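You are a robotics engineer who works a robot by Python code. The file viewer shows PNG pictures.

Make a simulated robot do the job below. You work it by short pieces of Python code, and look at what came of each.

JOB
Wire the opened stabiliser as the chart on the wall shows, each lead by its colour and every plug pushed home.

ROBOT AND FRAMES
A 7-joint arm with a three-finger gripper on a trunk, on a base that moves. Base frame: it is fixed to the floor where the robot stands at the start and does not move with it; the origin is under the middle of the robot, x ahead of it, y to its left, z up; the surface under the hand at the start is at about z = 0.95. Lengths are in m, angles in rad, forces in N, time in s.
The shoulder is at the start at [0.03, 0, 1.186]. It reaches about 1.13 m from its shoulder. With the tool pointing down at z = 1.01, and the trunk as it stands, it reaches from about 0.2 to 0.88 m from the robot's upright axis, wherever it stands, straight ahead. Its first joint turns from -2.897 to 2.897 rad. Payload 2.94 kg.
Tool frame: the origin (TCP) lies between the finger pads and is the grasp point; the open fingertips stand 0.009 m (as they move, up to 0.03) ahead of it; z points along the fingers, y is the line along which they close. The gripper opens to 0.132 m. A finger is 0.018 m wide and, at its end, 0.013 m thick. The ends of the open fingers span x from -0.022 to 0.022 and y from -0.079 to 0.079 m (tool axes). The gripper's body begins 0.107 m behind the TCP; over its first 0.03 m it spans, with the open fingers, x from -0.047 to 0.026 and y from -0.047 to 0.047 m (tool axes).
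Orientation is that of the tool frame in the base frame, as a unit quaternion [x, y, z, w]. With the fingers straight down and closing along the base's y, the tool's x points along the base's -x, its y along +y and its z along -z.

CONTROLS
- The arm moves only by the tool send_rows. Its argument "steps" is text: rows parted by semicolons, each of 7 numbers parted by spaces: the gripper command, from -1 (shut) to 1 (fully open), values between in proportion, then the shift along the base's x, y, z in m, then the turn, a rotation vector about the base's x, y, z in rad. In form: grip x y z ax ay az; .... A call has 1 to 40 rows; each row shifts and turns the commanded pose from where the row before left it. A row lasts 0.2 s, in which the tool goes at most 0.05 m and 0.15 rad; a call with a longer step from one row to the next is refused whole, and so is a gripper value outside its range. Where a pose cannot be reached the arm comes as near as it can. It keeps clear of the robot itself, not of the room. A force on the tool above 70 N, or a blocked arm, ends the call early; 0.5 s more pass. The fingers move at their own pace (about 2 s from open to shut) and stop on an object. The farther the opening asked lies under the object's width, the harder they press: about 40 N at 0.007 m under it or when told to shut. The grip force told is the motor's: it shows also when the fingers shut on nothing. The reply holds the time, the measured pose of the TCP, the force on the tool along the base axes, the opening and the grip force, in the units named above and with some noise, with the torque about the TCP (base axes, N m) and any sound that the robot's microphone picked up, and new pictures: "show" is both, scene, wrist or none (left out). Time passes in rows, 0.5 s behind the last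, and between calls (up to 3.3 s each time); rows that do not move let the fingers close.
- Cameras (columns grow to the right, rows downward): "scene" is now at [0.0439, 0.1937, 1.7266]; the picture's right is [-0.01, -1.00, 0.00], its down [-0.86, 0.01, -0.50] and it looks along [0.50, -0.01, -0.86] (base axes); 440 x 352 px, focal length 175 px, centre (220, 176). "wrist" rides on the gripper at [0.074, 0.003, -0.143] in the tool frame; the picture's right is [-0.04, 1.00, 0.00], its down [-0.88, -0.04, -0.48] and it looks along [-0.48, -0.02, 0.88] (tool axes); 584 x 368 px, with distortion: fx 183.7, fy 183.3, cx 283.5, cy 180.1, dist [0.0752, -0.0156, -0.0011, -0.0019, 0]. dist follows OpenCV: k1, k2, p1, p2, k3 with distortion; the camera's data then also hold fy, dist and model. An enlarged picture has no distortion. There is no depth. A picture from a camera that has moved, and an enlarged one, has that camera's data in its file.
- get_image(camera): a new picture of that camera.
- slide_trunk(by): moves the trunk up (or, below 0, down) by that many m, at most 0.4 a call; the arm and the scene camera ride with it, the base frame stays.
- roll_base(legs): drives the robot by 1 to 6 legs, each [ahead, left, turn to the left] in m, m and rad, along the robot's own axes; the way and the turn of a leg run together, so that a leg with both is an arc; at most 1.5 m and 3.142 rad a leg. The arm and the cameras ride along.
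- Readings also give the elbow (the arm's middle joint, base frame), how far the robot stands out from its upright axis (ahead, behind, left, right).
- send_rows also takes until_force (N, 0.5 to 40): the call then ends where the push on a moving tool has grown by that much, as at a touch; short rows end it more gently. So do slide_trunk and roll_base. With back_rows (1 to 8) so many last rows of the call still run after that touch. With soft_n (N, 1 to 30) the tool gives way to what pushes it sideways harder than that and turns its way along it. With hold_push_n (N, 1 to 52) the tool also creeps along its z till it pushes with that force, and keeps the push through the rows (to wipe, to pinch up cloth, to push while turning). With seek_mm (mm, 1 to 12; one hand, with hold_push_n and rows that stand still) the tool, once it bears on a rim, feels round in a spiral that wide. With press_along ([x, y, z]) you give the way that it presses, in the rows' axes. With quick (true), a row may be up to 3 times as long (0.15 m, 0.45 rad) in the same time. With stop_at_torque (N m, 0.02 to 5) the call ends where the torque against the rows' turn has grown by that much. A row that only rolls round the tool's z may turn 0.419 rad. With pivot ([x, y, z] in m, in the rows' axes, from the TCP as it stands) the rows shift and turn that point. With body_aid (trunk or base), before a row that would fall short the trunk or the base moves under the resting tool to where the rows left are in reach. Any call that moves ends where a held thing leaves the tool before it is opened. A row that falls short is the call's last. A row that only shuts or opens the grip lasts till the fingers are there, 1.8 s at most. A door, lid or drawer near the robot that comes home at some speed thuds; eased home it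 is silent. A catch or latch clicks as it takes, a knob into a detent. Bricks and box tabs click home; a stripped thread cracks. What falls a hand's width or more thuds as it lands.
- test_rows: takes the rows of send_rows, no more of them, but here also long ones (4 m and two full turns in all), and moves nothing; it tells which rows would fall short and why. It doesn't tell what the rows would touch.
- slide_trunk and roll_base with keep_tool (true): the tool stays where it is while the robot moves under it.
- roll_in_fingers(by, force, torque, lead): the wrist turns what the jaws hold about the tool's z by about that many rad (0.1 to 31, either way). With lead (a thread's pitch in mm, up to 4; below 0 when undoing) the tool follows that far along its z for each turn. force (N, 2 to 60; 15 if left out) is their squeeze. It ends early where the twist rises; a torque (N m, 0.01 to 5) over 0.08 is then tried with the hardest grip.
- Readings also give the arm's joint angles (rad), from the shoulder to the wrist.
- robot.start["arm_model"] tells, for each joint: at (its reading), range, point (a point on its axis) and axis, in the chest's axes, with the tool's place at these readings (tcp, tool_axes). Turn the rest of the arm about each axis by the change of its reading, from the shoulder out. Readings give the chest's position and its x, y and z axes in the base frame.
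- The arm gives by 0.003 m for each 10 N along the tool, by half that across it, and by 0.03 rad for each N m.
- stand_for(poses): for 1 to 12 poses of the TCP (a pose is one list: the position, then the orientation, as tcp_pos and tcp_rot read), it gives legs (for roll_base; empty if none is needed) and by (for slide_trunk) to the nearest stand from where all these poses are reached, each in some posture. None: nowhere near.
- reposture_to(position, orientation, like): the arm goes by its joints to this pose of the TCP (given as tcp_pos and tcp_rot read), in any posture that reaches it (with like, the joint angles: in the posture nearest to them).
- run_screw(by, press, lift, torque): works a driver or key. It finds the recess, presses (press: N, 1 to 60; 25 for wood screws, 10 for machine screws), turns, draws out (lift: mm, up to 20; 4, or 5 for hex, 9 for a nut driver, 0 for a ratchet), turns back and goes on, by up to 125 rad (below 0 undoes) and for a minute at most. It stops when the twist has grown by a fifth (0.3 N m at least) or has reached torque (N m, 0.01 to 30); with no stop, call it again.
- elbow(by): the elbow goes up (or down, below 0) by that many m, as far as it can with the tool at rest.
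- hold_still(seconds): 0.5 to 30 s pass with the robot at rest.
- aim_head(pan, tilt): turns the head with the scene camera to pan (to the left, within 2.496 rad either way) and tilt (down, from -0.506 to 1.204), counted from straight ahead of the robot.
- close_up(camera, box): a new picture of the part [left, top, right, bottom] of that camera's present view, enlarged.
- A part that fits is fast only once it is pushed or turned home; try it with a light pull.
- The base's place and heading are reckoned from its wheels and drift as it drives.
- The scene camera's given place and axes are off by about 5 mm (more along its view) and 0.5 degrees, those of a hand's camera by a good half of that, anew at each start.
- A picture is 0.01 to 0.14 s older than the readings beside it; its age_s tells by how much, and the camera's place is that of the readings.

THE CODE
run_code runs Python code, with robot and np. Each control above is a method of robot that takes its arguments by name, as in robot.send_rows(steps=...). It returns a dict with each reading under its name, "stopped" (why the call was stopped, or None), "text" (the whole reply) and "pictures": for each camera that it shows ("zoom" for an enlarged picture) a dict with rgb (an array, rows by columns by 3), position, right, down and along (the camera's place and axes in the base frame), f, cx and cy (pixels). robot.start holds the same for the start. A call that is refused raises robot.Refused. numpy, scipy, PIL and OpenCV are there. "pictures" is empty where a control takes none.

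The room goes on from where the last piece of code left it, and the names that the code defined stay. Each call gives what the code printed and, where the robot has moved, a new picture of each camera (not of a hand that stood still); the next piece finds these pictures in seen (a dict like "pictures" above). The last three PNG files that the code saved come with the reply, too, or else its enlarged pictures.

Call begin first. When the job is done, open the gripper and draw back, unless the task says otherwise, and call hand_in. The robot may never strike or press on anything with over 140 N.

Request:
begin()

```text
The code runs in /workdir/runs/start0.
time_s: 0.0
tcp_pos: [0.4193, 0.2878, 1.236]
tcp_rot: [0.0, 1.0, -0.001, -0.001]
ft_force: [-0.5, 1.2, -0.2]
ft_torque: [-0.01, -0.01, 0.01]
grip_width: 0.1319
finger_force: 0.0
joint angles: [-0.635, -0.023, 0.225, 1.749, 0.0, 1.189, 0.635]
elbow: [0.0949, 0.0442, 1.6244]
trunk travel left (down, up): [-0.25, 0.29]
robot x, y, heading: [-0.0002, -0.0026, -0.004]
stands out: [0.481, 0.27, 0.377, 0.27]
chest position: [0.0044, 0.0033, 1.1862]
chest axes: [[1.0, 0.0, -0.0029], [0.0, 1.0, -0.0027], [0.0029, 0.0027, 1.0]]
head pan, tilt: [-0.014, 1.04]
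at 0 s; pictures: scene, wrist
```

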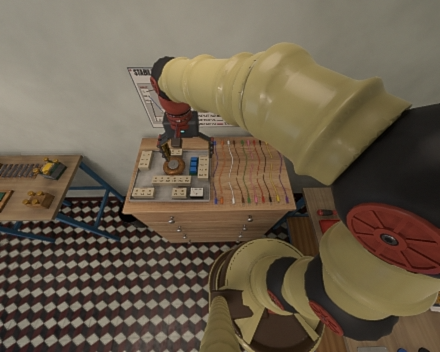

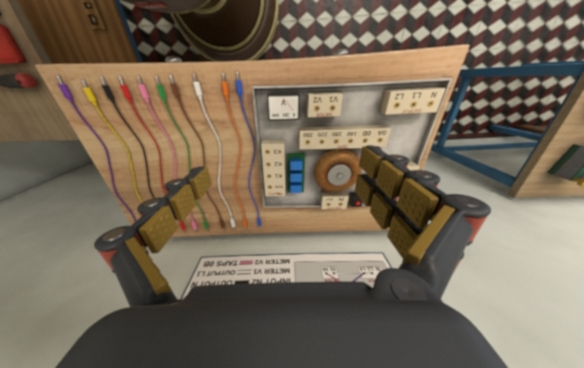

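```python
import numpy as np, cv2
from PIL import Image
print(robot.start.keys())
print(robot.start['arm_model'])
for k,v in robot.start['pictures'].items():
    print(k,{a:b for a,b in v.items() if a!='rgb'})
r=robot.close_up(camera='wrist',box=[240,70,460,220])
print(r['text'])
r=robot.close_up(camera='scene',box=[110,50,310,230])
r=robot.close_up(camera='wrist',box=[40,60,280,240])
print({a:b for a,b in r['pictures']['zoom'].items() if a!='rgb'}, r['pictures']['zoom']['rgb'].shape)
```

```text
dict_keys(['stopped', 'text', 'time_s', 'tcp_pos', 'tcp_rot', 'ft_force', 'ft_torque', 'grip_width', 'finger_force', 'joint angles', 'elbow', 'trunk travel left (down, up)', 'robot x, y, heading', 'stands out', 'chest position', 'chest axes', 'head pan, tilt', 'pictures', 'arm_model'])
{'at': [-0.63547, -0.02321, 0.22515, 1.74847, 0.00017, 1.18874, 0.63547], 'range': [[-2.86234, 2.86234], [-1.46608, 2.05949], [-0.45379, 1.65806], [0.03491, 2.56563], [-2.86234, 2.86234], [-2.00713, 2.00713], [-3.00197, 3.00197]], 'point': [[0.0271, -0.0027, -0.1769], [0.0266, -0.0032, 0.0011], [0.0218, -0.0069, 0.2247], [0.09, 0.0434, 0.4357], [0.2012, 0.1254, 0.4259], [0.4113, 0.2804, 0.3229], [0.4117, 0.2807, 0.2529]], 'axis': [[0.0029, 0.0027, -1.0], [-0.5935, 0.8048, 0.0005], [-0.5935, 0.8048, 0.0005], [-0.5935, 0.8048, 0.0005], [0.7486, 0.5523, -0.3669], [-0.5935, 0.8048, 0.0006], [0.0048, 0.0043, -1.0]], 'slides': [False, False, False, False, False, False, False], 'tcp': [0.4126, 0.2815, 0.0549], 'tool_axes': [[-1.0, 0.0, -0.0048], [0.0, 1.0, 0.0043], [0.0048, 0.0043, -1.0]]}
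scene {'position': array([0.0439, 0.1937, 1.7266]), 'right': array([-0.0141, -0.9999,  0.0027]), 'down': array([-0.8637,  0.0108, -0.5038]), 'along': array([ 0.5038, -0.0094, -0.8638]), 'f': 174.7, 'cx': 220.0, 'cy': 176.0, 'age_s': 0.043}
wrist {'position': array([0.3461, 0.2909, 1.378 ]), 'right': array([ 4.200e-02,  9.992e-01, -9.000e-04]), 'down': array([ 0.8793, -0.0364,  0.4748]), 'along': array([ 0.4743, -0.0207, -0.8801]), 'f': 183.7, 'cx': 283.5, 'cy': 180.1, 'fy': 183.3, 'dist': array([ 0.0752, -0.0156, -0.0011, -0.0019,  0.    ]), 'model': 'radial', 'age_s': 0.033}
2.54 times; it has an f, cx and cy of its own
{'position': array([0.3461, 0.2909, 1.378 ]), 'right': array([ 4.200e-02,  9.992e-01, -9.000e-04]), 'down': array([ 0.8793, -0.0364,  0.4748]), 'along': array([ 0.4743, -0.0207, -0.8801]), 'f': 387.3, 'cx': 531.8, 'cy': 246.3, 'age_s': 0.033} (372, 584, 3)
at 0 s; pictures: 002_zoom.png, 003_zoom.png, 004_zoom.png
```

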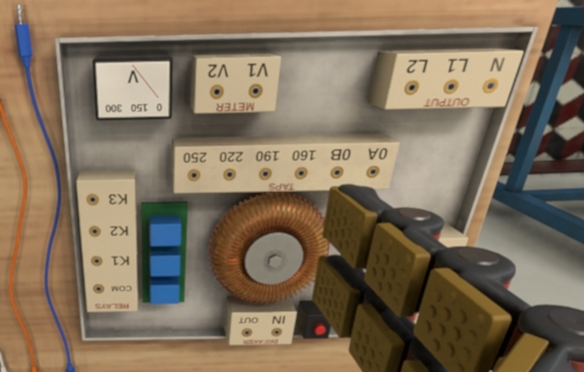

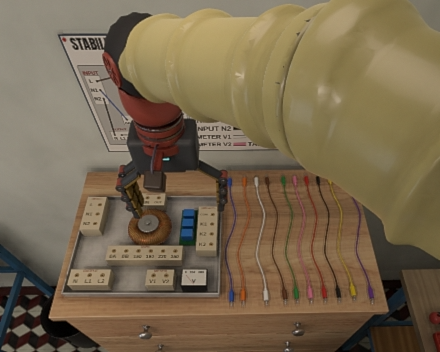

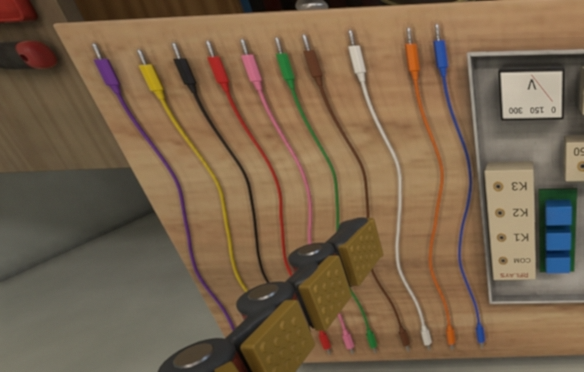

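```python
from scipy.spatial.transform import Rotation as Rot
S={'last':robot.start}
def upd(r):
    if 'tcp_pos' in r: S['last']=r
    return r
def pose():
    r=S['last']; return np.array(r['tcp_pos'],float), Rot.from_quat(r['tcp_rot'])
S['grip']=1.0
def brief(r):
    print('t',r.get('time_s'),'pos',r.get('tcp_pos'),'rot',r.get('tcp_rot'),'F',r.get('ft_force'),'T',r.get('ft_torque'),'w',r.get('grip_width'),'ff',r.get('finger_force'),'stop',r.get('stopped'))
def rows_to(p,R=None,grip=None,step=0.04,rstep=0.12,frm=None):
    p0,R0=pose() if frm is None else frm
    if grip is None: grip=S['grip']
    d=np.array(p,float)-p0
    rv=np.zeros(3) if R is None else (R*R0.inv()).as_rotvec()
    n=int(max(1,np.ceil(np.linalg.norm(d)/step),np.ceil(np.linalg.norm(rv)/rstep)))
    return [[grip,*(d/n),*(rv/n)]]*n
def fmt(rows): return '; '.join(' '.join('%.5f'%x for x in r) for r in rows)
def send(rows,**kw):
    r=None
    for i in range(0,len(rows),40):
        r=upd(robot.send_rows(steps=fmt(rows[i:i+40]),**kw))
        if r['stopped']: break
    S['grip']=rows[-1][0]
    return r
def go(p,R=None,grip=None,step=0.04,rstep=0.12,**kw):
    r=send(rows_to(p,R,grip,step,rstep),**kw); brief(r); return r
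RD=Rot.from_quat([0,1,0,0])
r=go([0.42,-0.15,1.25],RD)
print(r['text'])
r=robot.aim_head(pan=0.1,tilt=0.7)
print(r['text'])
```

```text
t 3.4 pos [0.4206, -0.1497, 1.2516] rot [0.0, 1.0, -0.001, -0.001] F [0.6, -0.7, 0.5] T [0.0, -0.04, 0.01] w 0.1319 ff 0.1 stop None
time_s: 3.4
tcp_pos: [0.4206, -0.1497, 1.2516]
tcp_rot: [0.0, 1.0, -0.001, -0.001]
ft_force: [0.6, -0.7, 0.5]
ft_torque: [0.0, -0.04, 0.01]
grip_width: 0.1319
finger_force: 0.1
joint angles: [0.368, -0.183, 0.241, 1.869, 0.0, 1.213, -0.368]
elbow: [0.0419, -0.0086, 1.6266]
joints allow a turn about the tool's z of: [3.316, -2.618]
trunk travel left (down, up): [-0.25, 0.29]
robot x, y, heading: [-0.0002, -0.0026, -0.004]
stands out: [0.477, 0.27, 0.271, 0.27]
chest position: [0.0026, -0.0012, 1.1863]
chest axes: [[1.0, -0.0001, -0.0025], [0.0001, 1.0, -0.0002], [0.0025, 0.0002, 1.0]]
head pan, tilt: [-0.014, 1.04]
time_s: 4.6
tcp_pos: [0.4209, -0.1494, 1.2512]
tcp_rot: [0.0, 1.0, -0.001, -0.001]
ft_force: [0.0, 1.4, -0.1]
ft_torque: [0.01, 0.02, -0.01]
grip_width: 0.1319
finger_force: 0.0
joint angles: [0.368, -0.183, 0.241, 1.869, 0.0, 1.213, -0.367]
elbow: [0.0457, -0.0028, 1.6289]
trunk travel left (down, up): [-0.25, 0.29]
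robot x, y, heading: [-0.0002, -0.0026, -0.004]
stands out: [0.477, 0.27, 0.28, 0.27]
chest position: [0.0027, -0.0012, 1.1863]
chest axes: [[1.0, 0.0, -0.0025], [0.0, 1.0, -0.0002], [0.0025, 0.0002, 1.0]]
head pan, tilt: [0.098, 0.7]
at 5 s; pictures: scene, wrist
```

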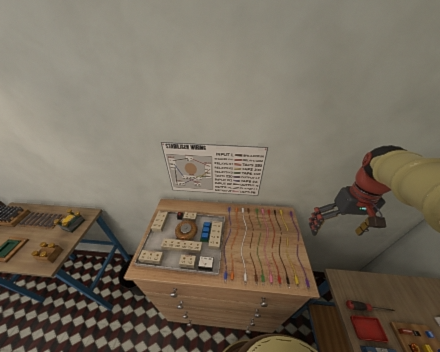

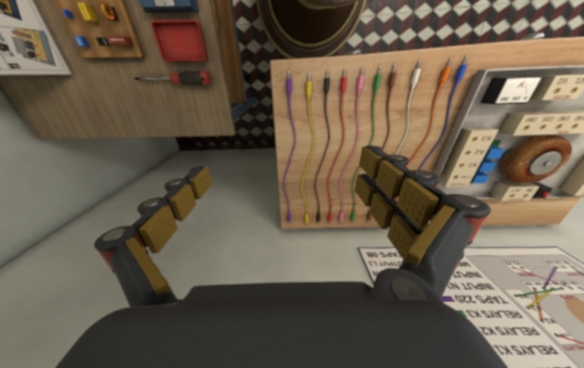

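```python
r=robot.close_up(camera='scene',box=[155,135,275,205])
r=robot.close_up(camera='scene',box=[205,142,275,200])
r=robot.close_up(camera='scene',box=[125,195,235,285])
```

```text
at 5 s; pictures: 008_zoom.png, 009_zoom.png, 010_zoom.png
```

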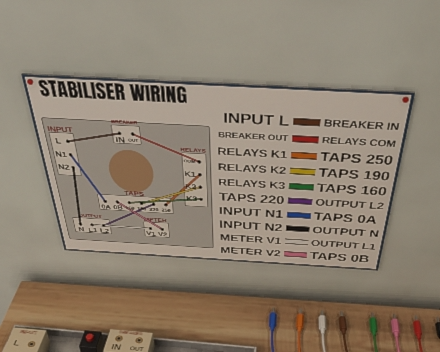

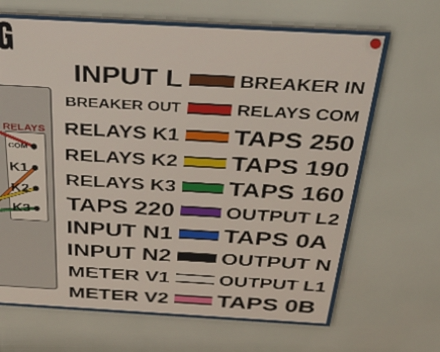

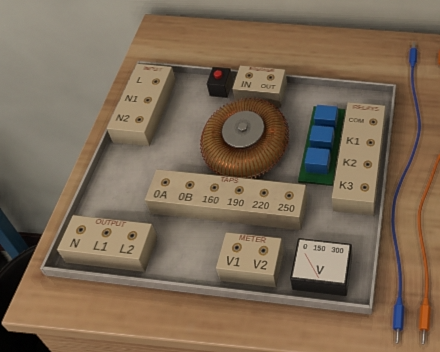

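```python
import os
print(os.getcwd())
def ray(c,u,v):
    if 'dist' in c:
        K=np.array([[c['f'],0,c['cx']],[0,c['fy'],c['cy']],[0,0,1]])
        x,y=cv2.undistortPoints(np.array([[[u,v]]],float),K,np.array(c['dist']))[0,0]
    else:
        x,y=(u-c['cx'])/c['f'],(v-c['cy'])/c['f']
    d=np.array(c['along'])+x*np.array(c['right'])+y*np.array(c['down'])
    return np.array(c['position']),d/np.linalg.norm(d)
def onz(c,u,v,z):
    o,d=ray(c,u,v); return o+d*(z-o[2])/d[2]
def proj(c,P):
    P=np.atleast_2d(np.array(P,float))-c['position']
    X=np.stack([P@c['right'],P@c['down'],P@c['along']],1)
    if 'dist' in c:
        K=np.array([[c['f'],0,c['cx']],[0,c['fy'],c['cy']],[0,0,1]])
        return cv2.projectPoints(X,np.zeros(3),np.zeros(3),K,np.array(c['dist']))[0][:,0]
    return np.stack([c['cx']+c['f']*X[:,0]/X[:,2],c['cy']+c['f']*X[:,1]/X[:,2]],1)
c=seen['scene']
for n,uv in dict(tl=(160,199),tr=(293,207),bl=(125,279),br=(318,296),bluen=(225,278),bluef=(229,210),purn=(308,284),purf=(291,212)).items():
    print(n,onz(c,*uv,0.95).round(3))
c=robot.start['pictures']['wrist']
for n,uv in dict(tl=(468,46),tr=(37,65),bl=(405,230),br=(130,237),bluen=(238,85),bluef=(259,222),purn=(66,92)).items():
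    print(n,onz(c,*uv,0.95).round(3))
```

```text
/workdir/runs/start0
tl [0.752 0.638 0.95 ]
tr [ 0.767 -0.164  0.95 ]
bl [0.301 0.623 0.95 ]
br [ 0.317 -0.163  0.95 ]
bluen [0.346 0.206 0.95 ]
bluef [0.708 0.21  0.95 ]
purn [ 0.357 -0.136  0.95 ]
purf [ 0.728 -0.144  0.95 ]
tl [0.316 0.626 0.95 ]
tr [ 0.316 -0.165  0.95 ]
bl [0.762 0.638 0.95 ]
br [ 0.753 -0.188  0.95 ]
bluen [0.353 0.198 0.95 ]
bluef [0.717 0.201 0.95 ]
purn [ 0.361 -0.14   0.95 ]
at 5 s; pictures: none, as the robot has not moved
```

```python
VIEWS=[]
def zoom(box,cam='wrist',tag=None):
    r=robot.close_up(camera=cam,box=[int(round(b)) for b in box]); z=dict(r['pictures']['zoom'])
    p,R=pose(); z['tcp']=p; z['R']=R; z['cam']=cam; z['tag']=tag
    return z
def save(img,name):
    Image.fromarray(np.ascontiguousarray(img).astype(np.uint8)).save(name)
r=go([0.40,0.12,1.06],RD,show='wrist')
c=r['pictures']['wrist']
uv=proj(c,[[0.35,0.2,0.955],[0.35,0.04,0.955]]);print(uv)
z1=zoom([220,40,370,135]); z2=zoom([300,50,400,113])
```

```text
t 6.9 pos [0.398, 0.1178, 1.0594] rot [0.002, 1.0, -0.003, 0.002] F [0.3, -0.1, 0.0] T [0.04, -0.01, -0.02] w 0.1319 ff 0.0 stop None
[[349.92912466  98.99264679]
 [218.68425672 105.41205382]]
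at 7 s; pictures: scene, wrist, 012_zoom.png, 013_zoom.png
```

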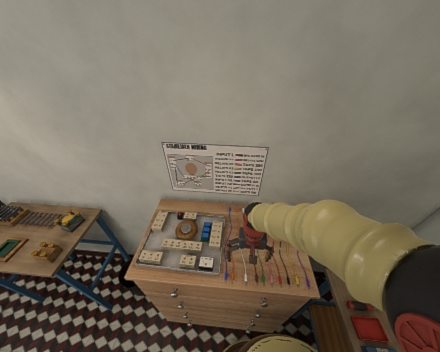

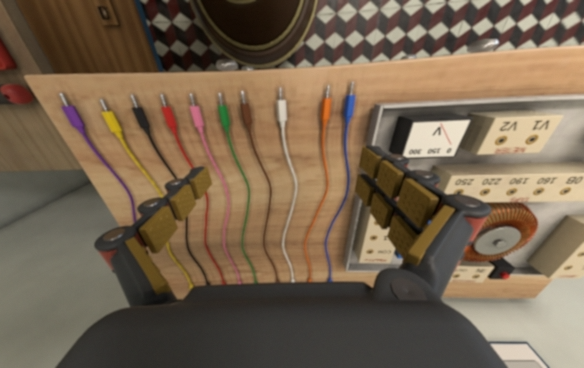

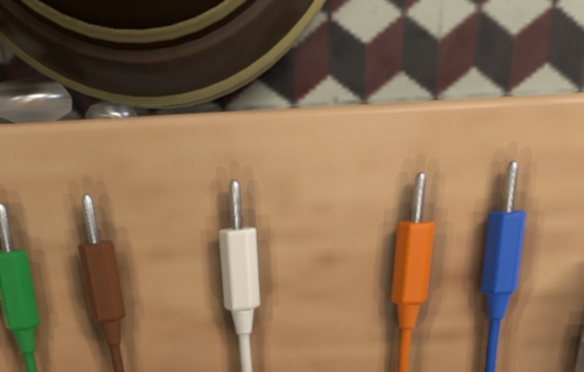

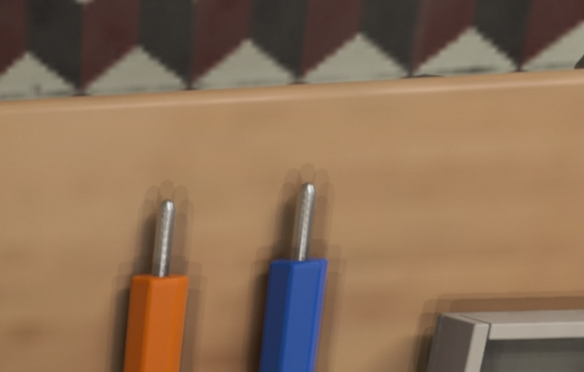

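```python
print({a:b for a,b in z1.items() if a not in('rgb','R')})
for n,uv in dict(tip=(235,180),bodyf=(237,229),bodyb=(241,308),rel=(244,333),l=(222,270),r=(259,270),pl=(231,205),pr=(241,205),edge=(235,112)).items():
    print(n,onz(z1,*uv,0.9555).round(4))
r=go([0.42,0.12,1.25],RD)
r=send([[-0.8,0,0,0,0,0,0]]);brief(r)
r=robot.aim_head(pan=0,tilt=0.9)
c=r['pictures']['scene']; p,R=pose()
uv=proj(c,p)[0];print(uv)
zoom([uv[0]-40,uv[1]-50,uv[0]+40,uv[1]+14],'scene')
z=zoom([215,120,365,240])
```

```text
{'position': array([0.3247, 0.1221, 1.2012]), 'right': array([ 0.0461,  0.9989, -0.0053]), 'down': array([ 0.8784, -0.038 ,  0.4763]), 'along': array([ 0.4756, -0.0266, -0.8793]), 'f': 726.8, 'cx': 247.3, 'cy': 541.2, 'age_s': 0.044, 'tcp': array([0.398 , 0.1178, 1.0594]), 'cam': 'wrist', 'tag': None}
tip [0.3331 0.1167 0.9555]
bodyf [0.3468 0.1166 0.9555]
bodyb [0.3707 0.1166 0.9555]
rel [0.3788 0.1172 0.9555]
l [0.3587 0.1111 0.9555]
r [0.3592 0.123  0.9555]
pl [0.3399 0.1151 0.9555]
pr [0.3401 0.1181 0.9555]
edge [0.3154 0.1176 0.9555]
t 9.1 pos [0.4199, 0.1215, 1.2515] rot [0.001, 1.0, 0.005, -0.001] F [-0.5, -0.1, 0.1] T [-0.01, 0.0, 0.01] w 0.1319 ff 0.0 stop None
t 11.3 pos [0.4199, 0.1203, 1.2507] rot [-0.001, 1.0, 0.003, 0.001] F [-0.2, -0.2, -0.9] T [0.04, 0.02, -0.02] w 0.0136 ff 0.1 stop None
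[240.46122393 179.91293875]
at 12 s; pictures: scene, wrist, 018_zoom.png, 019_zoom.png
```

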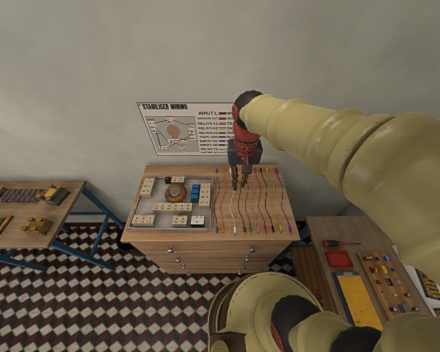

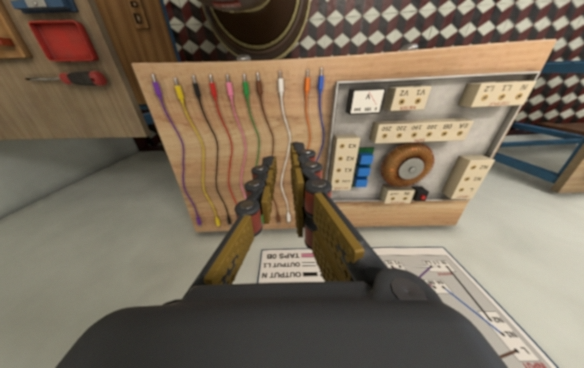

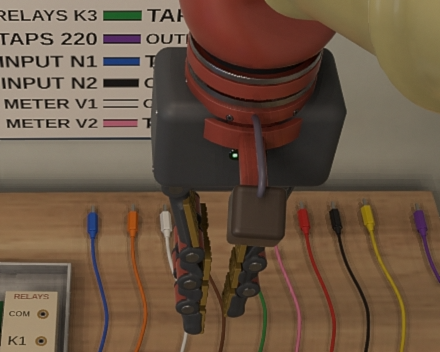

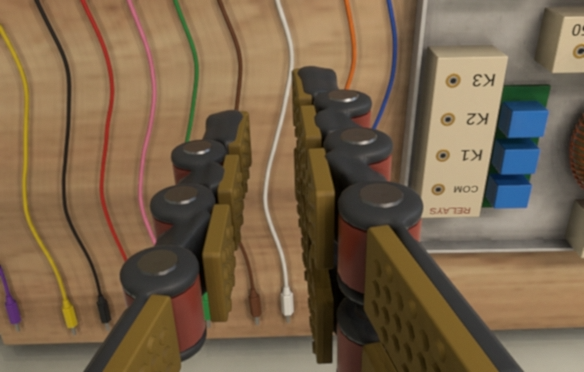

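```python
def Rzy(z,y):
    z=np.array(z,float);z/=np.linalg.norm(z);y=np.array(y,float);y=y-z*(y@z);y/=np.linalg.norm(y)
    return Rot.from_matrix(np.stack([np.cross(y,z),y,z],1))
P=np.array([0.45,0.25,1.40])
los=P-np.array([0.05,0.19,1.73]);los/=np.linalg.norm(los)
zt=np.array([0,1,0.])-los*los[1]
R1=Rzy(zt,np.cross(los,zt)); R1b=Rzy(zt,-np.cross(los,zt))
for R in (R1,R1b,Rzy(zt,los),Rzy(zt,-los)):
    print(R.as_matrix().round(2).T.tolist()); print(robot.test_rows(steps=fmt(rows_to(P,R)))['text'])
```

```text
[[-0.77, -0.11, 0.63], [0.64, 0.0, 0.77], [-0.09, 0.99, 0.07]]
every row is in reach
[[0.77, 0.11, -0.63], [-0.64, -0.0, -0.77], [-0.09, 0.99, 0.07]]
every row is in reach
[[0.64, 0.0, 0.77], [0.77, 0.11, -0.63], [-0.09, 0.99, 0.07]]
every row is in reach
[[-0.64, -0.0, -0.77], [-0.77, -0.11, 0.63], [-0.09, 0.99, 0.07]]
every row is in reach
at 12 s; pictures: scene, wrist
```

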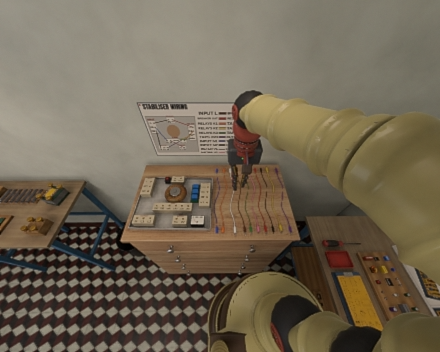

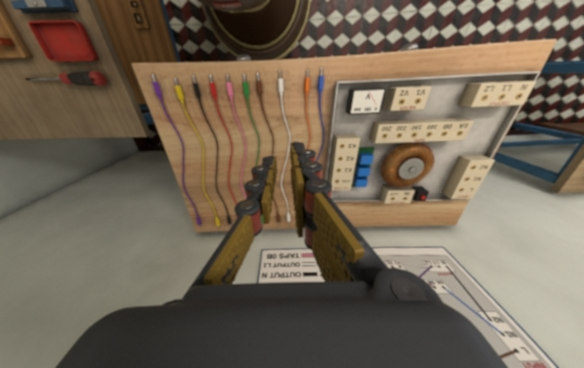

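```python
def grid_tool(z,plane,rng1,rng2,fixed=0,scale=2,step=0.01):
    img=cv2.resize(z['rgb'],None,fx=scale,fy=scale,interpolation=cv2.INTER_CUBIC).copy()
    p,R=z['tcp'],z['R']
    for a in np.arange(rng1[0],rng1[1]+1e-6,step):
        for b in np.arange(rng2[0],rng2[1]+1e-6,step):
            v=[a,fixed,b] if plane=='xz' else [fixed,a,b]
            u=proj(z,p+R.apply(v))[0]*scale
            cv2.circle(img,(int(u[0]),int(u[1])),3 if abs(a)+abs(b)<1e-6 else 1,(0,255,255),-1)
    return img
r=go(P,R1); r=send([[S['grip'],0,0,0,0,0,0]]*2)
r=robot.aim_head(pan=0.1,tilt=0.66); c=r['pictures']['scene']; upd(r); p,R=pose()
uv=proj(c,p+R.apply([0,0,-0.04]))[0]
za=zoom([uv[0]-36,uv[1]-29,uv[0]+36,uv[1]+29],'scene')
save(grid_tool(za,'yz',(-0.05,0.05),(-0.12,0.04)),'a.png')
r=go(P,Rzy(zt,los)); r=send([[S['grip'],0,0,0,0,0,0]]*2,show='scene');c=r['pictures']['scene']
p,R=pose()
uv=proj(c,p+R.apply([0,0,-0.04]))[0]
zb=zoom([uv[0]-36,uv[1]-29,uv[0]+36,uv[1]+29],'scene')
save(grid_tool(zb,'xz',(-0.05,0.05),(-0.12,0.04)),'b.png')
uv=proj(c,p+R.apply([0,0,-0.12]))[0]
zc=zoom([uv[0]-75,uv[1]-60,uv[0]+75,uv[1]+60],'scene')
save(grid_tool(zc,'xz',(-0.1,0.1),(-0.3,0.04),step=0.02),'c.png')
```

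```text
t 15.9 pos [0.4508, 0.2533, 1.4005] rot [0.201, 0.65, 0.678, -0.276] F [0.3, -0.3, 1.2] T [0.01, 0.04, -0.01] w 0.0136 ff 0.2 stop None
t 20.8 pos [0.4477, 0.2484, 1.4003] rot [-0.603, -0.316, -0.287, 0.674] F [-1.0, -0.4, 0.7] T [-0.01, -0.02, -0.01] w 0.0136 ff 0.1 stop None
at 21 s; pictures: scene, wrist, a.png, b.png, c.png
```

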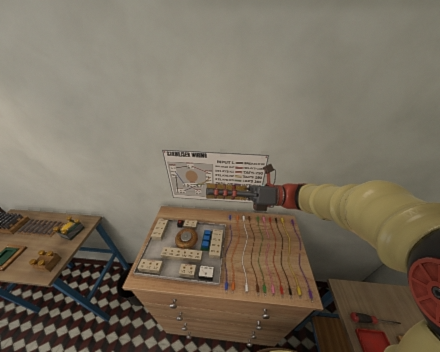

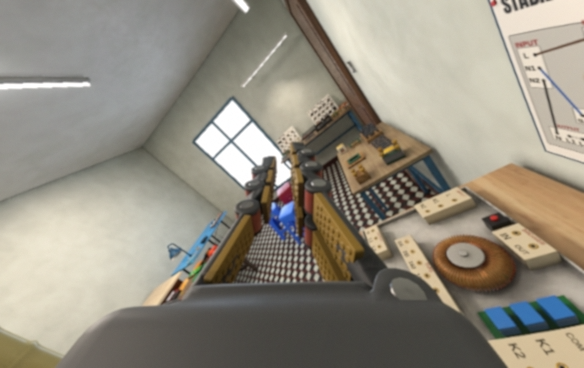

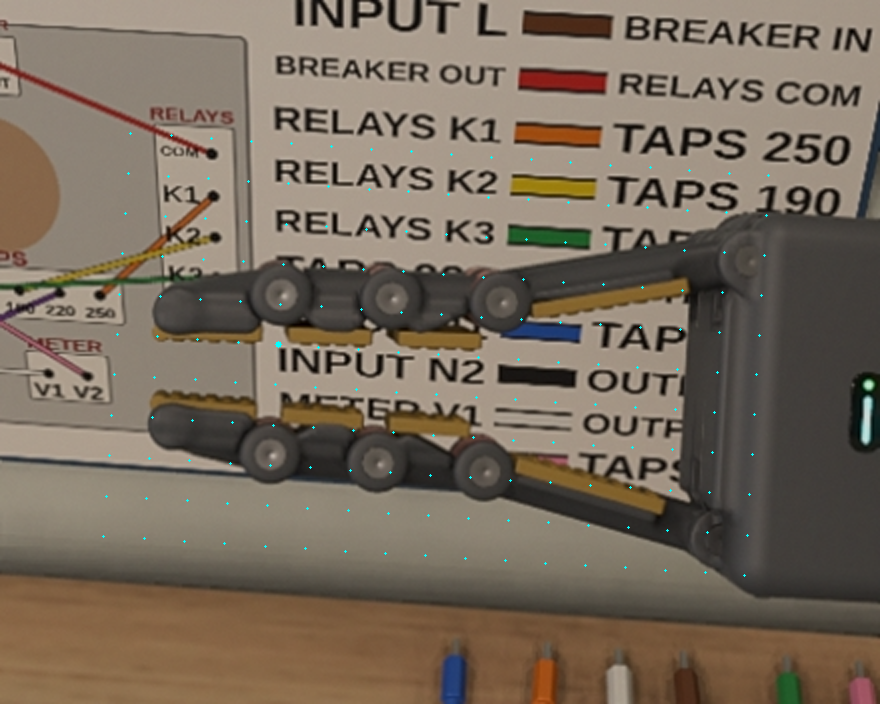

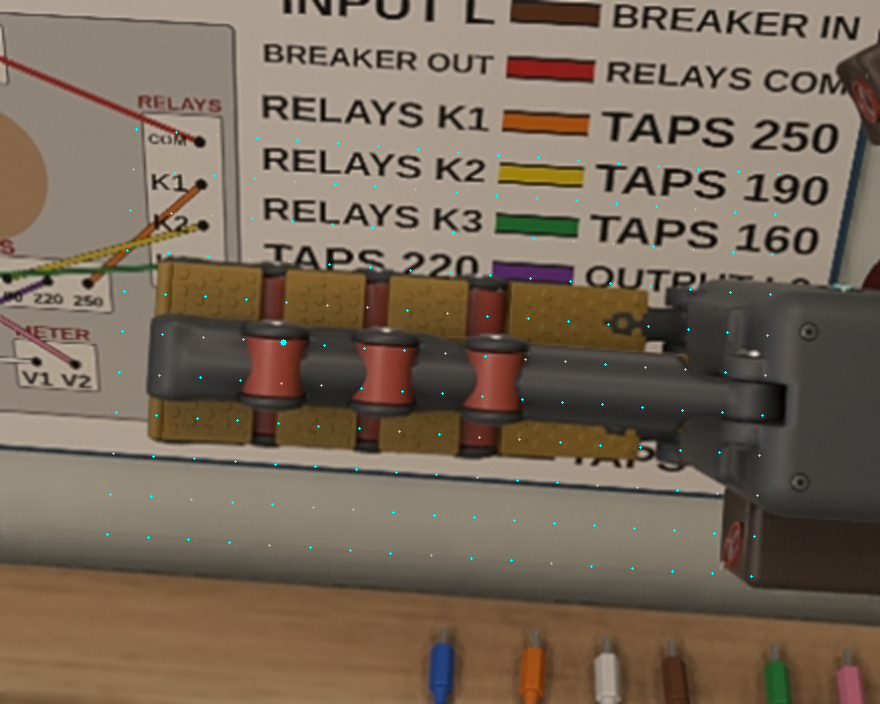

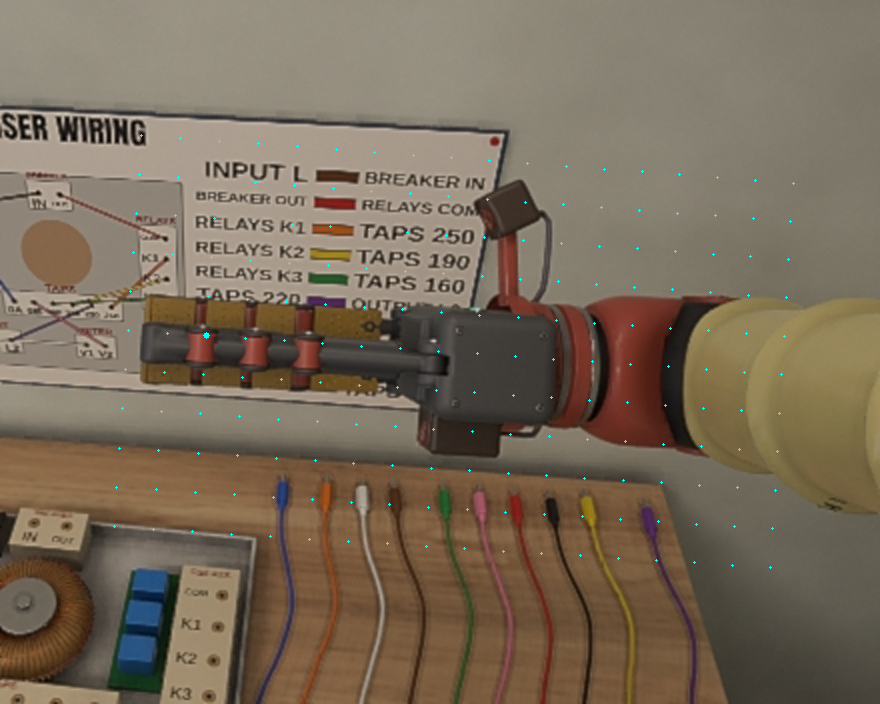

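```python
def still(n=2,**kw):
    return send([[S['grip'],0,0,0,0,0,0]]*n,**kw)
def Ryaw(deg): return Rot.from_euler('z',deg,degrees=True)
def RT(yaw,tilt):
    # yaw 0: camera towards the robot. tilt>0: fingers swing towards the camera side (camera rises)
    return Ryaw(yaw)*RD*Rot.from_euler('y',tilt,degrees=True)
print(RT(0,20).as_matrix().round(2).T)
r=go([0.45,0.25,1.30],RD,grip=1.0)
r=go([0.45,0.41,1.14],RT(0,20),grip=1.0)
r=still(3,show='wrist'); c=r['pictures']['wrist']; print(r['tcp_rot'], c['position'])
uv=proj(c,[[0.35,0.23,0.98],[0.68,0.6,0.98],[0.35,0.6,0.98],[0.68,0.23,0.98]]);print(uv)
zA=zoom([150,60,420,330])
```

```text
[[-0.94  0.    0.34]
 [ 0.    1.    0.  ]
 [-0.34  0.   -0.94]]
t 25.9 pos [0.4518, 0.2509, 1.2982] rot [-0.003, 1.0, -0.001, -0.001] F [-0.4, -0.5, -0.1] T [0.01, 0.04, 0.03] w 0.1311 ff 0.1 stop None
t 27.7 pos [0.4493, 0.4065, 1.1411] rot [0.001, 0.985, -0.003, -0.172] F [-0.6, 0.2, 0.5] T [0.03, -0.01, 0.01] w 0.1311 ff 0.1 stop None
[0.003, 0.985, -0.002, -0.173] [0.4302 0.4097 1.2977]
[[173.76480563 106.92510099]
 [397.93837072 286.08043225]
 [406.80463979  94.40032342]
 [196.37916228 291.26793738]]
at 28 s; pictures: scene, wrist, 038_zoom.png
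```

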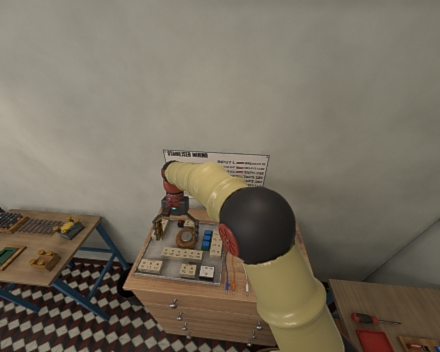

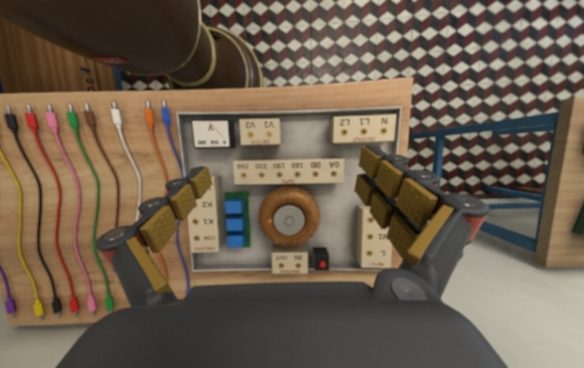

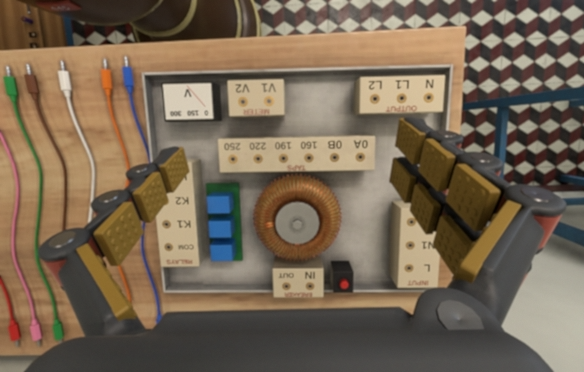

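```python
def tri(obs):
    A=np.zeros((3,3));b=np.zeros(3)
    for c,uv in obs:
        o,d=ray(c,*uv);M=np.eye(3)-np.outer(d,d);A+=M;b+=M@o
    return np.linalg.solve(A,b)
c0=robot.start['pictures']['wrist']
print(tri([(zA,(232.5,159)),(c0,(307,141))]), tri([(zA,(374.5,98.5)),(c0,(397.5,104.5))]),tri([(zA,(166,247)),(c0,(270,187.5))]))
px={'250':(232.5,159),'220':(258,158.5),'190':(283.5,158.5),'160':(309,158),'0B':(334.5,157.5),'0A':(360,157),'V2':(243,102),'V1':(269,101),'L2':(374.5,98.5),'L1':(401.5,98),'N':(428.5,97.5),'COM':(166,247),'K1':(166,224.5),'OUT':(286.5,286),'IN':(310,286),'L':(409,268),'N1':(411,245),'N2':(412.5,222)}
SK={k:onz(zA,*v,0.985) for k,v in px.items()}
SK['K2']=2*SK['K1']-SK['COM'];SK['K3']=3*SK['K1']-2*SK['COM']
for k,v in SK.items():print(k,v.round(4))
def zoom_at(c,P,half=48,cam='wrist'):
    uv=proj(c,P)[0]; W,H=(584,368) if cam=='wrist' else (440,352)
    hw=half;hh=half*H/W
    u=np.clip(uv[0],hw,W-hw);v=np.clip(uv[1],hh,H-hh)
    return zoom([u-hw,v-hh,u+hw,v+hh],cam)
z=zoom_at(c,SK['190']); z=zoom_at(c,SK['IN'])
```

```text
[0.46270219 0.33546794 0.99133837] [0.40073026 0.5019491  0.99557252] [0.56542408 0.24958733 1.0045301 ]
250 [0.4645 0.3333 0.985 ]
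220 [0.4652 0.3642 0.985 ]
190 [0.4665 0.395  0.985 ]
160 [0.4672 0.4257 0.985 ]
0B [0.4679 0.4562 0.985 ]
0A [0.4686 0.4866 0.985 ]
V2 [0.398  0.3508 0.985 ]
V1 [0.3983 0.3814 0.985 ]
L2 [0.4012 0.5037 0.985 ]
L1 [0.4021 0.5347 0.985 ]
N [0.403  0.5655 0.985 ]
COM [0.5739 0.2392 0.985 ]
K1 [0.5439 0.2426 0.985 ]
OUT [0.633  0.3909 0.985 ]
IN [0.634  0.4213 0.985 ]
L [0.6133 0.5477 0.985 ]
N1 [0.5824 0.5496 0.985 ]
N2 [0.5523 0.5507 0.985 ]
K2 [0.5139 0.2461 0.985 ]
K3 [0.484  0.2495 0.985 ]
at 28 s; pictures: 040_zoom.png, 041_zoom.png
```

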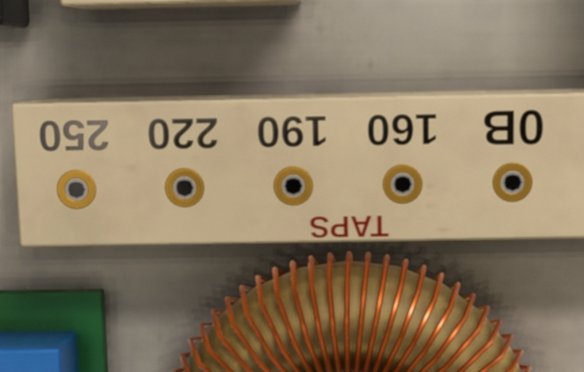

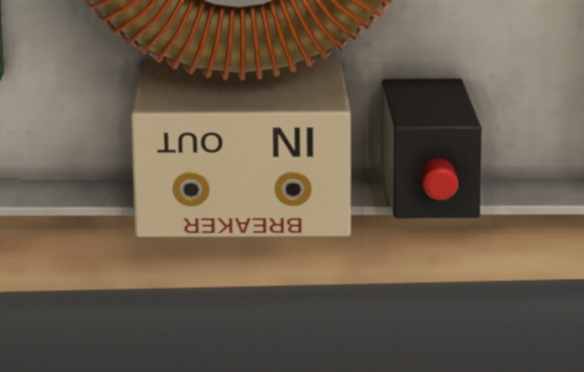

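```python
def rings(z):
    img=z['rgb'].astype(np.float32)
    Rr,G,B=img[...,0],img[...,1],img[...,2]
    sat=(Rr-B)/(Rr+1); gr=G/(Rr+1)
    m=((sat>0.45)&(gr>0.62)&(gr<0.88)&(Rr>70)).astype(np.uint8)
    m=cv2.morphologyEx(m,cv2.MORPH_CLOSE,np.ones((3,3),np.uint8))
    cs,h=cv2.findContours(m,cv2.RETR_CCOMP,cv2.CHAIN_APPROX_NONE)
    out=[]
    if h is None: return out
    for cn,hh in zip(cs,h[0]):
        if hh[3]!=-1 or hh[2]==-1 or len(cn)<30: continue
        (u,v),(a,b),ang=cv2.fitEllipse(cn)
        ar=cv2.contourArea(cn)
        if abs(ar/(np.pi*a*b/4)-1)>0.04 or min(a,b)/max(a,b)<0.5 or max(a,b)>130 or max(a,b)<14: continue
        if cn[:,0,0].min()<2 or cn[:,0,1].min()<2 or cn[:,0,0].max()>img.shape[1]-3 or cn[:,0,1].max()>img.shape[0]-3: continue
        if sat[int(round(v)),int(round(u))]>0.35: continue
        out.append((u+0.5,v+0.5,max(a,b)))
    return out
print(rings(z))
for k in SK: SK[k][2]=0.993
GROUPS=[['250','220','190'],['160','0B','0A'],['V1','V2'],['L2','L1','N'],['COM','K1'],['K2','K3'],['IN','OUT'],['L','N1','N2']]
RAW=[]
def survey(p,R):
    go(p,R); r=still(3,show='wrist'); c=r['pictures']['wrist']; n=0
    vid=len(RAW); zs=[]
    for g in GROUPS:
        P=np.mean([SK[k] for k in g],0); uv=proj(c,P)[0]
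        if not(60<uv[0]<524 and 20<uv[1]<285): continue
        z=zoom_at(c,P,half=60); z['rings']=rings(z); zs.append(z); n+=len(z['rings'])
    RAW.append(zs); print('view',vid,len(zs),n)
survey([0.50,0.41,1.13],RT(0,20))
survey([0.50,0.33,1.10],RT(0,0))
survey([0.55,0.50,1.10],RT(0,0))
survey([0.50,0.40,1.12],RT(70,10))
survey([0.50,0.42,1.12],RT(-70,10))
survey([0.46,0.40,1.12],RT(-140,0))
print(S['last']['text'])
```

```text
[(191.05435180664062, 189.11045837402344, 35.69473648071289)]
t 30.1 pos [0.5011, 0.4114, 1.1297] rot [0.001, 0.985, 0.002, -0.174] F [-0.3, 0.0, 0.6] T [0.01, -0.04, -0.03] w 0.1311 ff 0.1 stop None
view 0 8 18
t 32.6 pos [0.5011, 0.3307, 1.1011] rot [-0.001, 1.0, -0.003, -0.001] F [0.2, -0.3, 0.1] T [0.01, -0.01, -0.02] w 0.1311 ff 0.1 stop None
view 1 8 20
t 34.8 pos [0.5494, 0.4991, 1.0985] rot [0.0, 1.0, 0.001, -0.002] F [0.3, -0.5, 0.1] T [0.03, 0.06, -0.01] w 0.1315 ff 0.5 stop None
view 2 6 17
t 38.3 pos [0.5005, 0.401, 1.1195] rot [-0.573, 0.815, -0.047, -0.07] F [-0.2, -0.5, 0.6] T [-0.05, 0.01, 0.0] w 0.1311 ff 0.0 stop None
view 3 8 25
t 43.8 pos [0.4994, 0.4205, 1.1184] rot [0.571, 0.817, 0.046, -0.073] F [-0.7, -0.8, -1.0] T [0.01, 0.02, -0.02] w 0.1311 ff 0.1 stop None
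view 4 8 26
t 46.8 pos [0.4649, 0.4001, 1.1193] rot [0.91, 0.414, 0.004, -0.011] F [-0.1, -0.6, -0.2] T [-0.02, -0.01, -0.05] w 0.1311 ff 0.1 stop None
view 5 7 23
time_s: 47.5
tcp_pos: [0.4653, 0.4002, 1.1192]
tcp_rot: [0.909, 0.417, 0.005, -0.011]
ft_force: [0.0, 0.3, 0.6]
mean force: [-0.09, -0.04, -0.25]
ft_torque: [0.02, -0.01, 0.02]
grip_width: 0.1311
finger_force: 0.0
joint angles: [-0.737, 0.25, 0.307, 1.569, 0.021, 0.995, 3.007]
elbow: [0.1882, 0.1394, 1.5766]
joints allow a turn about the tool's z of: [0.0, -5.934]
trunk travel left (down, up): [-0.254, 0.286]
robot x, y, heading: [-0.0002, -0.0026, -0.004]
stands out: [0.545, 0.27, 0.476, 0.27]
chest position: [0.0046, 0.004, 1.1899]
chest axes: [[1.0, 0.0, -0.0036], [0.0, 1.0, -0.0037], [0.0036, 0.0037, 1.0]]
head pan, tilt: [0.101, 0.661]
at 48 s; pictures: scene, wrist, 096_zoom.png, 097_zoom.png, 098_zoom.png
```

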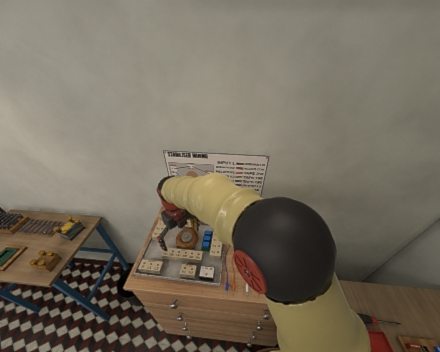

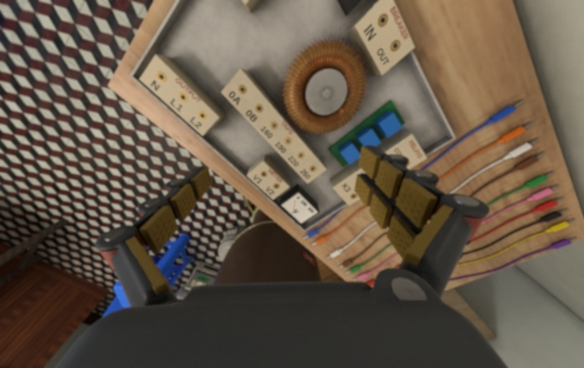

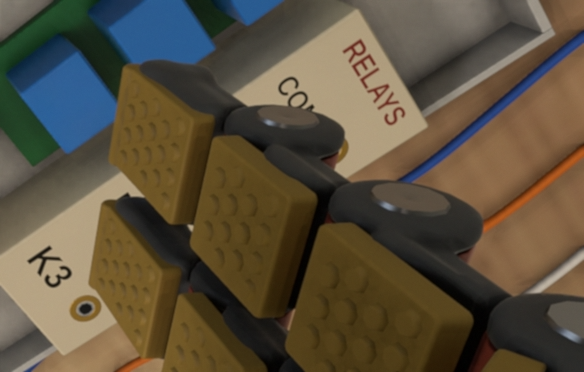

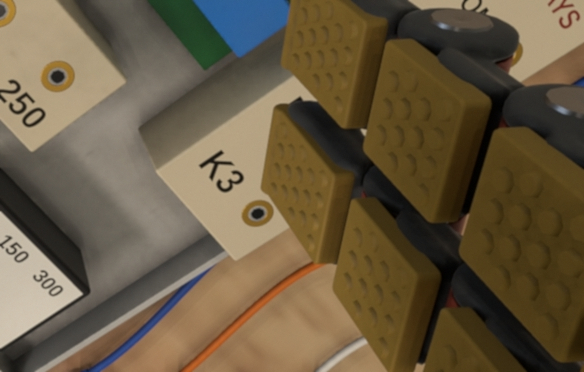

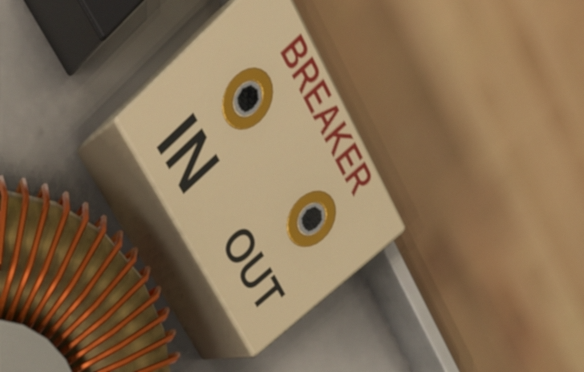

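```python
from scipy.optimize import least_squares
names=list(SK)
def corr(c,x):
    c=dict(c); M=np.stack([c['right'],c['down'],c['along']],1)
    U,_,Vt=np.linalg.svd(M); M=U@Vt
    c['position']=np.array(c['position'])+M@x[:3]
    M=M@Rot.from_rotvec(x[3:6]).as_matrix()
    c['right'],c['down'],c['along']=M.T
    return c
def assoc(x,tol):
    obs=[]
    for vi,zs in enumerate(RAW):
        for z in zs:
            cc=corr(z,x)
            for u,v,s in z['rings']:
                d={k:np.linalg.norm(onz(cc,u,v,SK[k][2])-SK[k]) for k in names}
                k=min(d,key=d.get)
                if d[k]<tol: obs.append((vi,z,k,u,v))
    return obs
def ba(obs,x0):
    def res(x):
        P=x[6:].reshape(-1,3); out=[]
        for vi,z,k,u,v in obs:
            cc=corr(z,x[:6]); p=P[names.index(k)]
            out+=list((proj(cc,p)[0]-(u,v))/z['f']*np.linalg.norm(p-cc['position'])*1000)
        return np.array(out)
    s=least_squares(res,np.r_[x0,np.array([SK[k] for k in names]).ravel()],loss='soft_l1',f_scale=0.5,x_scale=1e-3)
    return s
CAL=np.zeros(6)
for tol in (0.014,0.005):
    obs=assoc(CAL,tol); s=ba(obs,CAL); CAL=s.x[:6]
    for i,k in enumerate(names): SK[k]=s.x[6+3*i:9+3*i]
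    print(len(obs),CAL.round(4),np.sqrt(np.mean(s.fun**2)))
for k in names: print(k,SK[k].round(4),sum(o[2]==k for o in obs))
f=s.fun.reshape(-1,2)
for vi in range(len(RAW)):
    m=[o[0]==vi for o in obs]; print(vi,f[m].mean(0).round(2),f[m].std(0).round(2))
save(np.zeros((8,8,3)),'n.png')
```

```text
129 [ 0.0012 -0.0024  0.0028 -0.0062 -0.0033 -0.0063] 0.6695134824236252
129 [ 0.0012 -0.0024  0.0028 -0.0062 -0.0033 -0.0063] 0.6695135968169111
250 [0.4655 0.3352 0.9893] 11
220 [0.466  0.365  0.9886] 8
190 [0.4665 0.3953 0.9896] 11
160 [0.467  0.4252 0.9896] 11
0B [0.4676 0.4551 0.9892] 7
0A [0.4681 0.485  0.9893] 7
V2 [0.4006 0.3515 0.9922] 6
V1 [0.4005 0.3813 0.9895] 8
L2 [0.4028 0.4999 0.9914] 5
L1 [0.4031 0.5308 0.9896] 4
N [0.4036 0.5608 0.9894] 4
COM [0.5743 0.246  0.9888] 6
K1 [0.5441 0.2468 0.9891] 7
OUT [0.627  0.3927 0.9943] 3
IN [0.6291 0.4221 0.9915] 5
L [0.6098 0.5463 0.9882] 4
N1 [0.5793 0.5467 0.9886] 3
N2 [0.549  0.5471 0.9891] 4
K2 [0.5141 0.2474 0.9892] 7
K3 [0.484  0.2483 0.9896] 8
0 [-0.02 -0.51] [0.23 0.32]
1 [-0.58  0.26] [0.33 0.1 ]
2 [-0.14 -0.06] [0.57 0.22]
3 [0.68 0.16] [0.34 0.15]
4 [-0.07  0.61] [0.19 0.41]
5 [-0.06 -1.46] [0.46 0.52]
at 48 s; pictures: n.png
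```

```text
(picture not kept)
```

```python
def ba2(obs,x0):
    nv=len(RAW)
    def res(x):
        P=x[7:47].reshape(-1,2); D=x[47:].reshape(-1,6); out=[]
        for vi,z,k,u,v in obs:
            cc=corr(z,x[:6]+D[vi]); p=np.r_[P[names.index(k)],x[6]]
            out+=list((proj(cc,p)[0]-(u,v))/z['f']*np.linalg.norm(p-cc['position'])*1000/0.15)
        return np.r_[out,(D[:,:3]/0.0005).ravel(),(D[:,3:]/0.002).ravel()]
    return least_squares(res,np.r_[x0,0.989,np.array([SK[k][:2] for k in names]).ravel(),np.zeros(6*nv)],loss='soft_l1',f_scale=2,x_scale=1e-3)
s=ba2(obs,CAL); print(s.x[:7].round(4), np.sqrt(np.mean(s.fun[:2*len(obs)]**2))*0.15); print(s.x[47:].reshape(-1,6).round(4))
CAL=s.x[:6]
for i,k in enumerate(names): SK[k]=np.r_[s.x[7+2*i:9+2*i],s.x[6]]; print(k,SK[k].round(4))
r=go([0.45,0.20,1.10],RT(0,10)); 
for i in range(4):
    r=still(2,show='wrist'); c=r['pictures']['wrist']; print(r['tcp_pos'],r['tcp_rot'],c['position'],c['along'],c['right'])
cw=corr(c,CAL)
zN=corr(zoom_at(cw,[0.36,0.20,0.955],half=49),CAL)
zM=corr(zoom_at(cw,[0.46,0.22,0.97],half=80),CAL)
```

```text
[ 7.000e-04 -1.000e-03  2.000e-03 -2.000e-03 -2.000e-03 -6.800e-03
  9.905e-01] 0.021172631827075843
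[[ 0.0001 -0.0006  0.0002  0.0001 -0.0003 -0.0005]
 [-0.0005  0.0003 -0.0002 -0.0002 -0.0004  0.0004]
 [-0.      0.      0.0002  0.     -0.0005  0.0016]
 [ 0.0006  0.0002  0.0002  0.0001  0.0017 -0.0006]
 [-0.0001  0.0006  0.0004 -0.0006 -0.0006  0.0003]
 [ 0.     -0.0006 -0.0011  0.0007  0.0002 -0.0011]]
250 [0.4654 0.3352 0.9905]
220 [0.4658 0.3652 0.9905]
190 [0.4663 0.3951 0.9905]
160 [0.4668 0.425  0.9905]
0B [0.4673 0.4549 0.9905]
0A [0.4678 0.4849 0.9905]
V2 [0.3998 0.3513 0.9905]
V1 [0.4003 0.3812 0.9905]
L2 [0.4022 0.5009 0.9905]
L1 [0.4027 0.5308 0.9905]
N [0.4032 0.5608 0.9905]
COM [0.5737 0.2466 0.9905]
K1 [0.5438 0.2471 0.9905]
OUT [0.63   0.3924 0.9905]
IN [0.6305 0.4223 0.9905]
L [0.6085 0.5454 0.9905]
N1 [0.5786 0.5459 0.9905]
N2 [0.5487 0.5464 0.9905]
K2 [0.5138 0.2476 0.9905]
K3 [0.4839 0.2481 0.9905]
t 52.1 pos [0.4497, 0.2022, 1.1002] rot [-0.001, 0.996, 0.0, -0.086] F [0.2, -0.5, -0.1] T [-0.01, 0.02, 0.03] w 0.1311 ff 0.0 stop None
[0.4499, 0.2019, 1.1007] [0.0, 0.996, -0.001, -0.086] [0.4019 0.2035 1.2542] [ 0.3179 -0.0225 -0.9479] [ 0.0439  0.999  -0.009 ]
[0.4499, 0.202, 1.1006] [0.0, 0.996, -0.001, -0.086] [0.4019 0.2037 1.2542] [ 0.3179 -0.0227 -0.9479] [ 0.044   0.9989 -0.0092]
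[0.4499, 0.202, 1.1006] [0.0, 0.996, -0.001, -0.086] [0.4019 0.2037 1.2542] [ 0.3179 -0.0227 -0.9479] [ 0.044   0.9989 -0.0092]
[0.4499, 0.202, 1.1006] [0.0, 0.996, -0.001, -0.086] [0.4019 0.2037 1.2542] [ 0.318  -0.0227 -0.9479] [ 0.0441  0.9989 -0.0091]
at 54 s; pictures: scene, wrist, 105_zoom.png, 106_zoom.png
```

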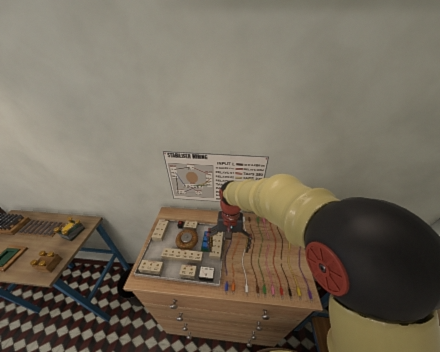

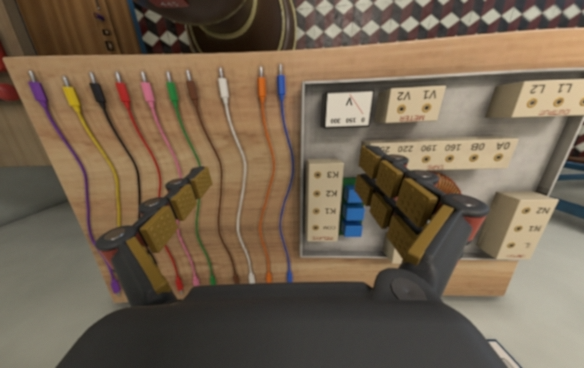

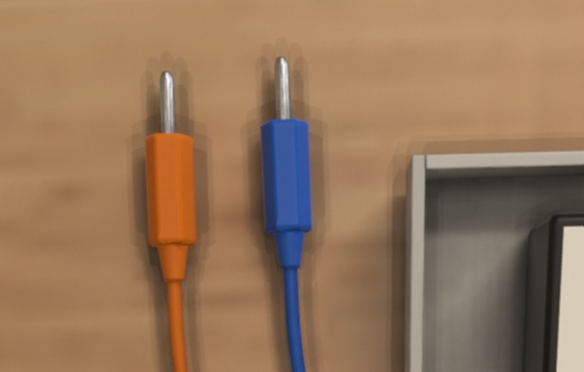

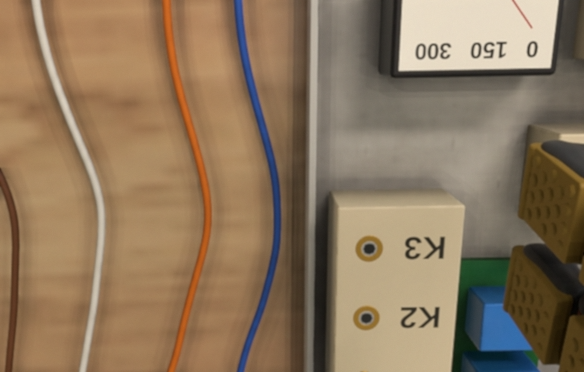

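```python
for k in SK: SK[k][2]=0.990
for n,uv in dict(tip=(167,71),bodyf=(168,134),bodyb=(171,244),rel=(175,281),l=(147,190),r=(194,190),pl=(160.5,105),pr=(174,105),cl=(169,310),cr=(182,310),rl=(158,250),rr=(186,250)).items():
    print(n,onz(zN,*uv,0.955).round(4))
r=go([0.42,0.09,1.07],RT(0,0)); r=still(3,show='wrist'); cw2=corr(r['pictures']['wrist'],CAL)
zN2=corr(zoom_at(cw2,[0.36,0.20,0.96],half=49),CAL)
zN3=corr(zoom_at(cw2,[0.36,0.115,0.955],half=30),CAL)
```

```text
tip [0.3348 0.1717 0.955 ]
bodyf [0.348  0.1709 0.955 ]
bodyb [0.372  0.1698 0.955 ]
rel [0.3804 0.1702 0.955 ]
l [0.3598 0.1649 0.955 ]
r [0.3603 0.1763 0.955 ]
pl [0.3418 0.1696 0.955 ]
pr [0.3419 0.1728 0.955 ]
cl [0.3871 0.1682 0.955 ]
cr [0.3872 0.1715 0.955 ]
rl [0.3732 0.1665 0.955 ]
rr [0.3735 0.1734 0.955 ]
t 55.2 pos [0.419, 0.09, 1.0682] rot [0.0, 1.0, 0.003, -0.001] F [0.0, 0.1, -0.5] T [-0.04, -0.03, 0.01] w 0.1311 ff 0.1 stop None
at 56 s; pictures: scene, wrist, 110_zoom.png, 111_zoom.png
```

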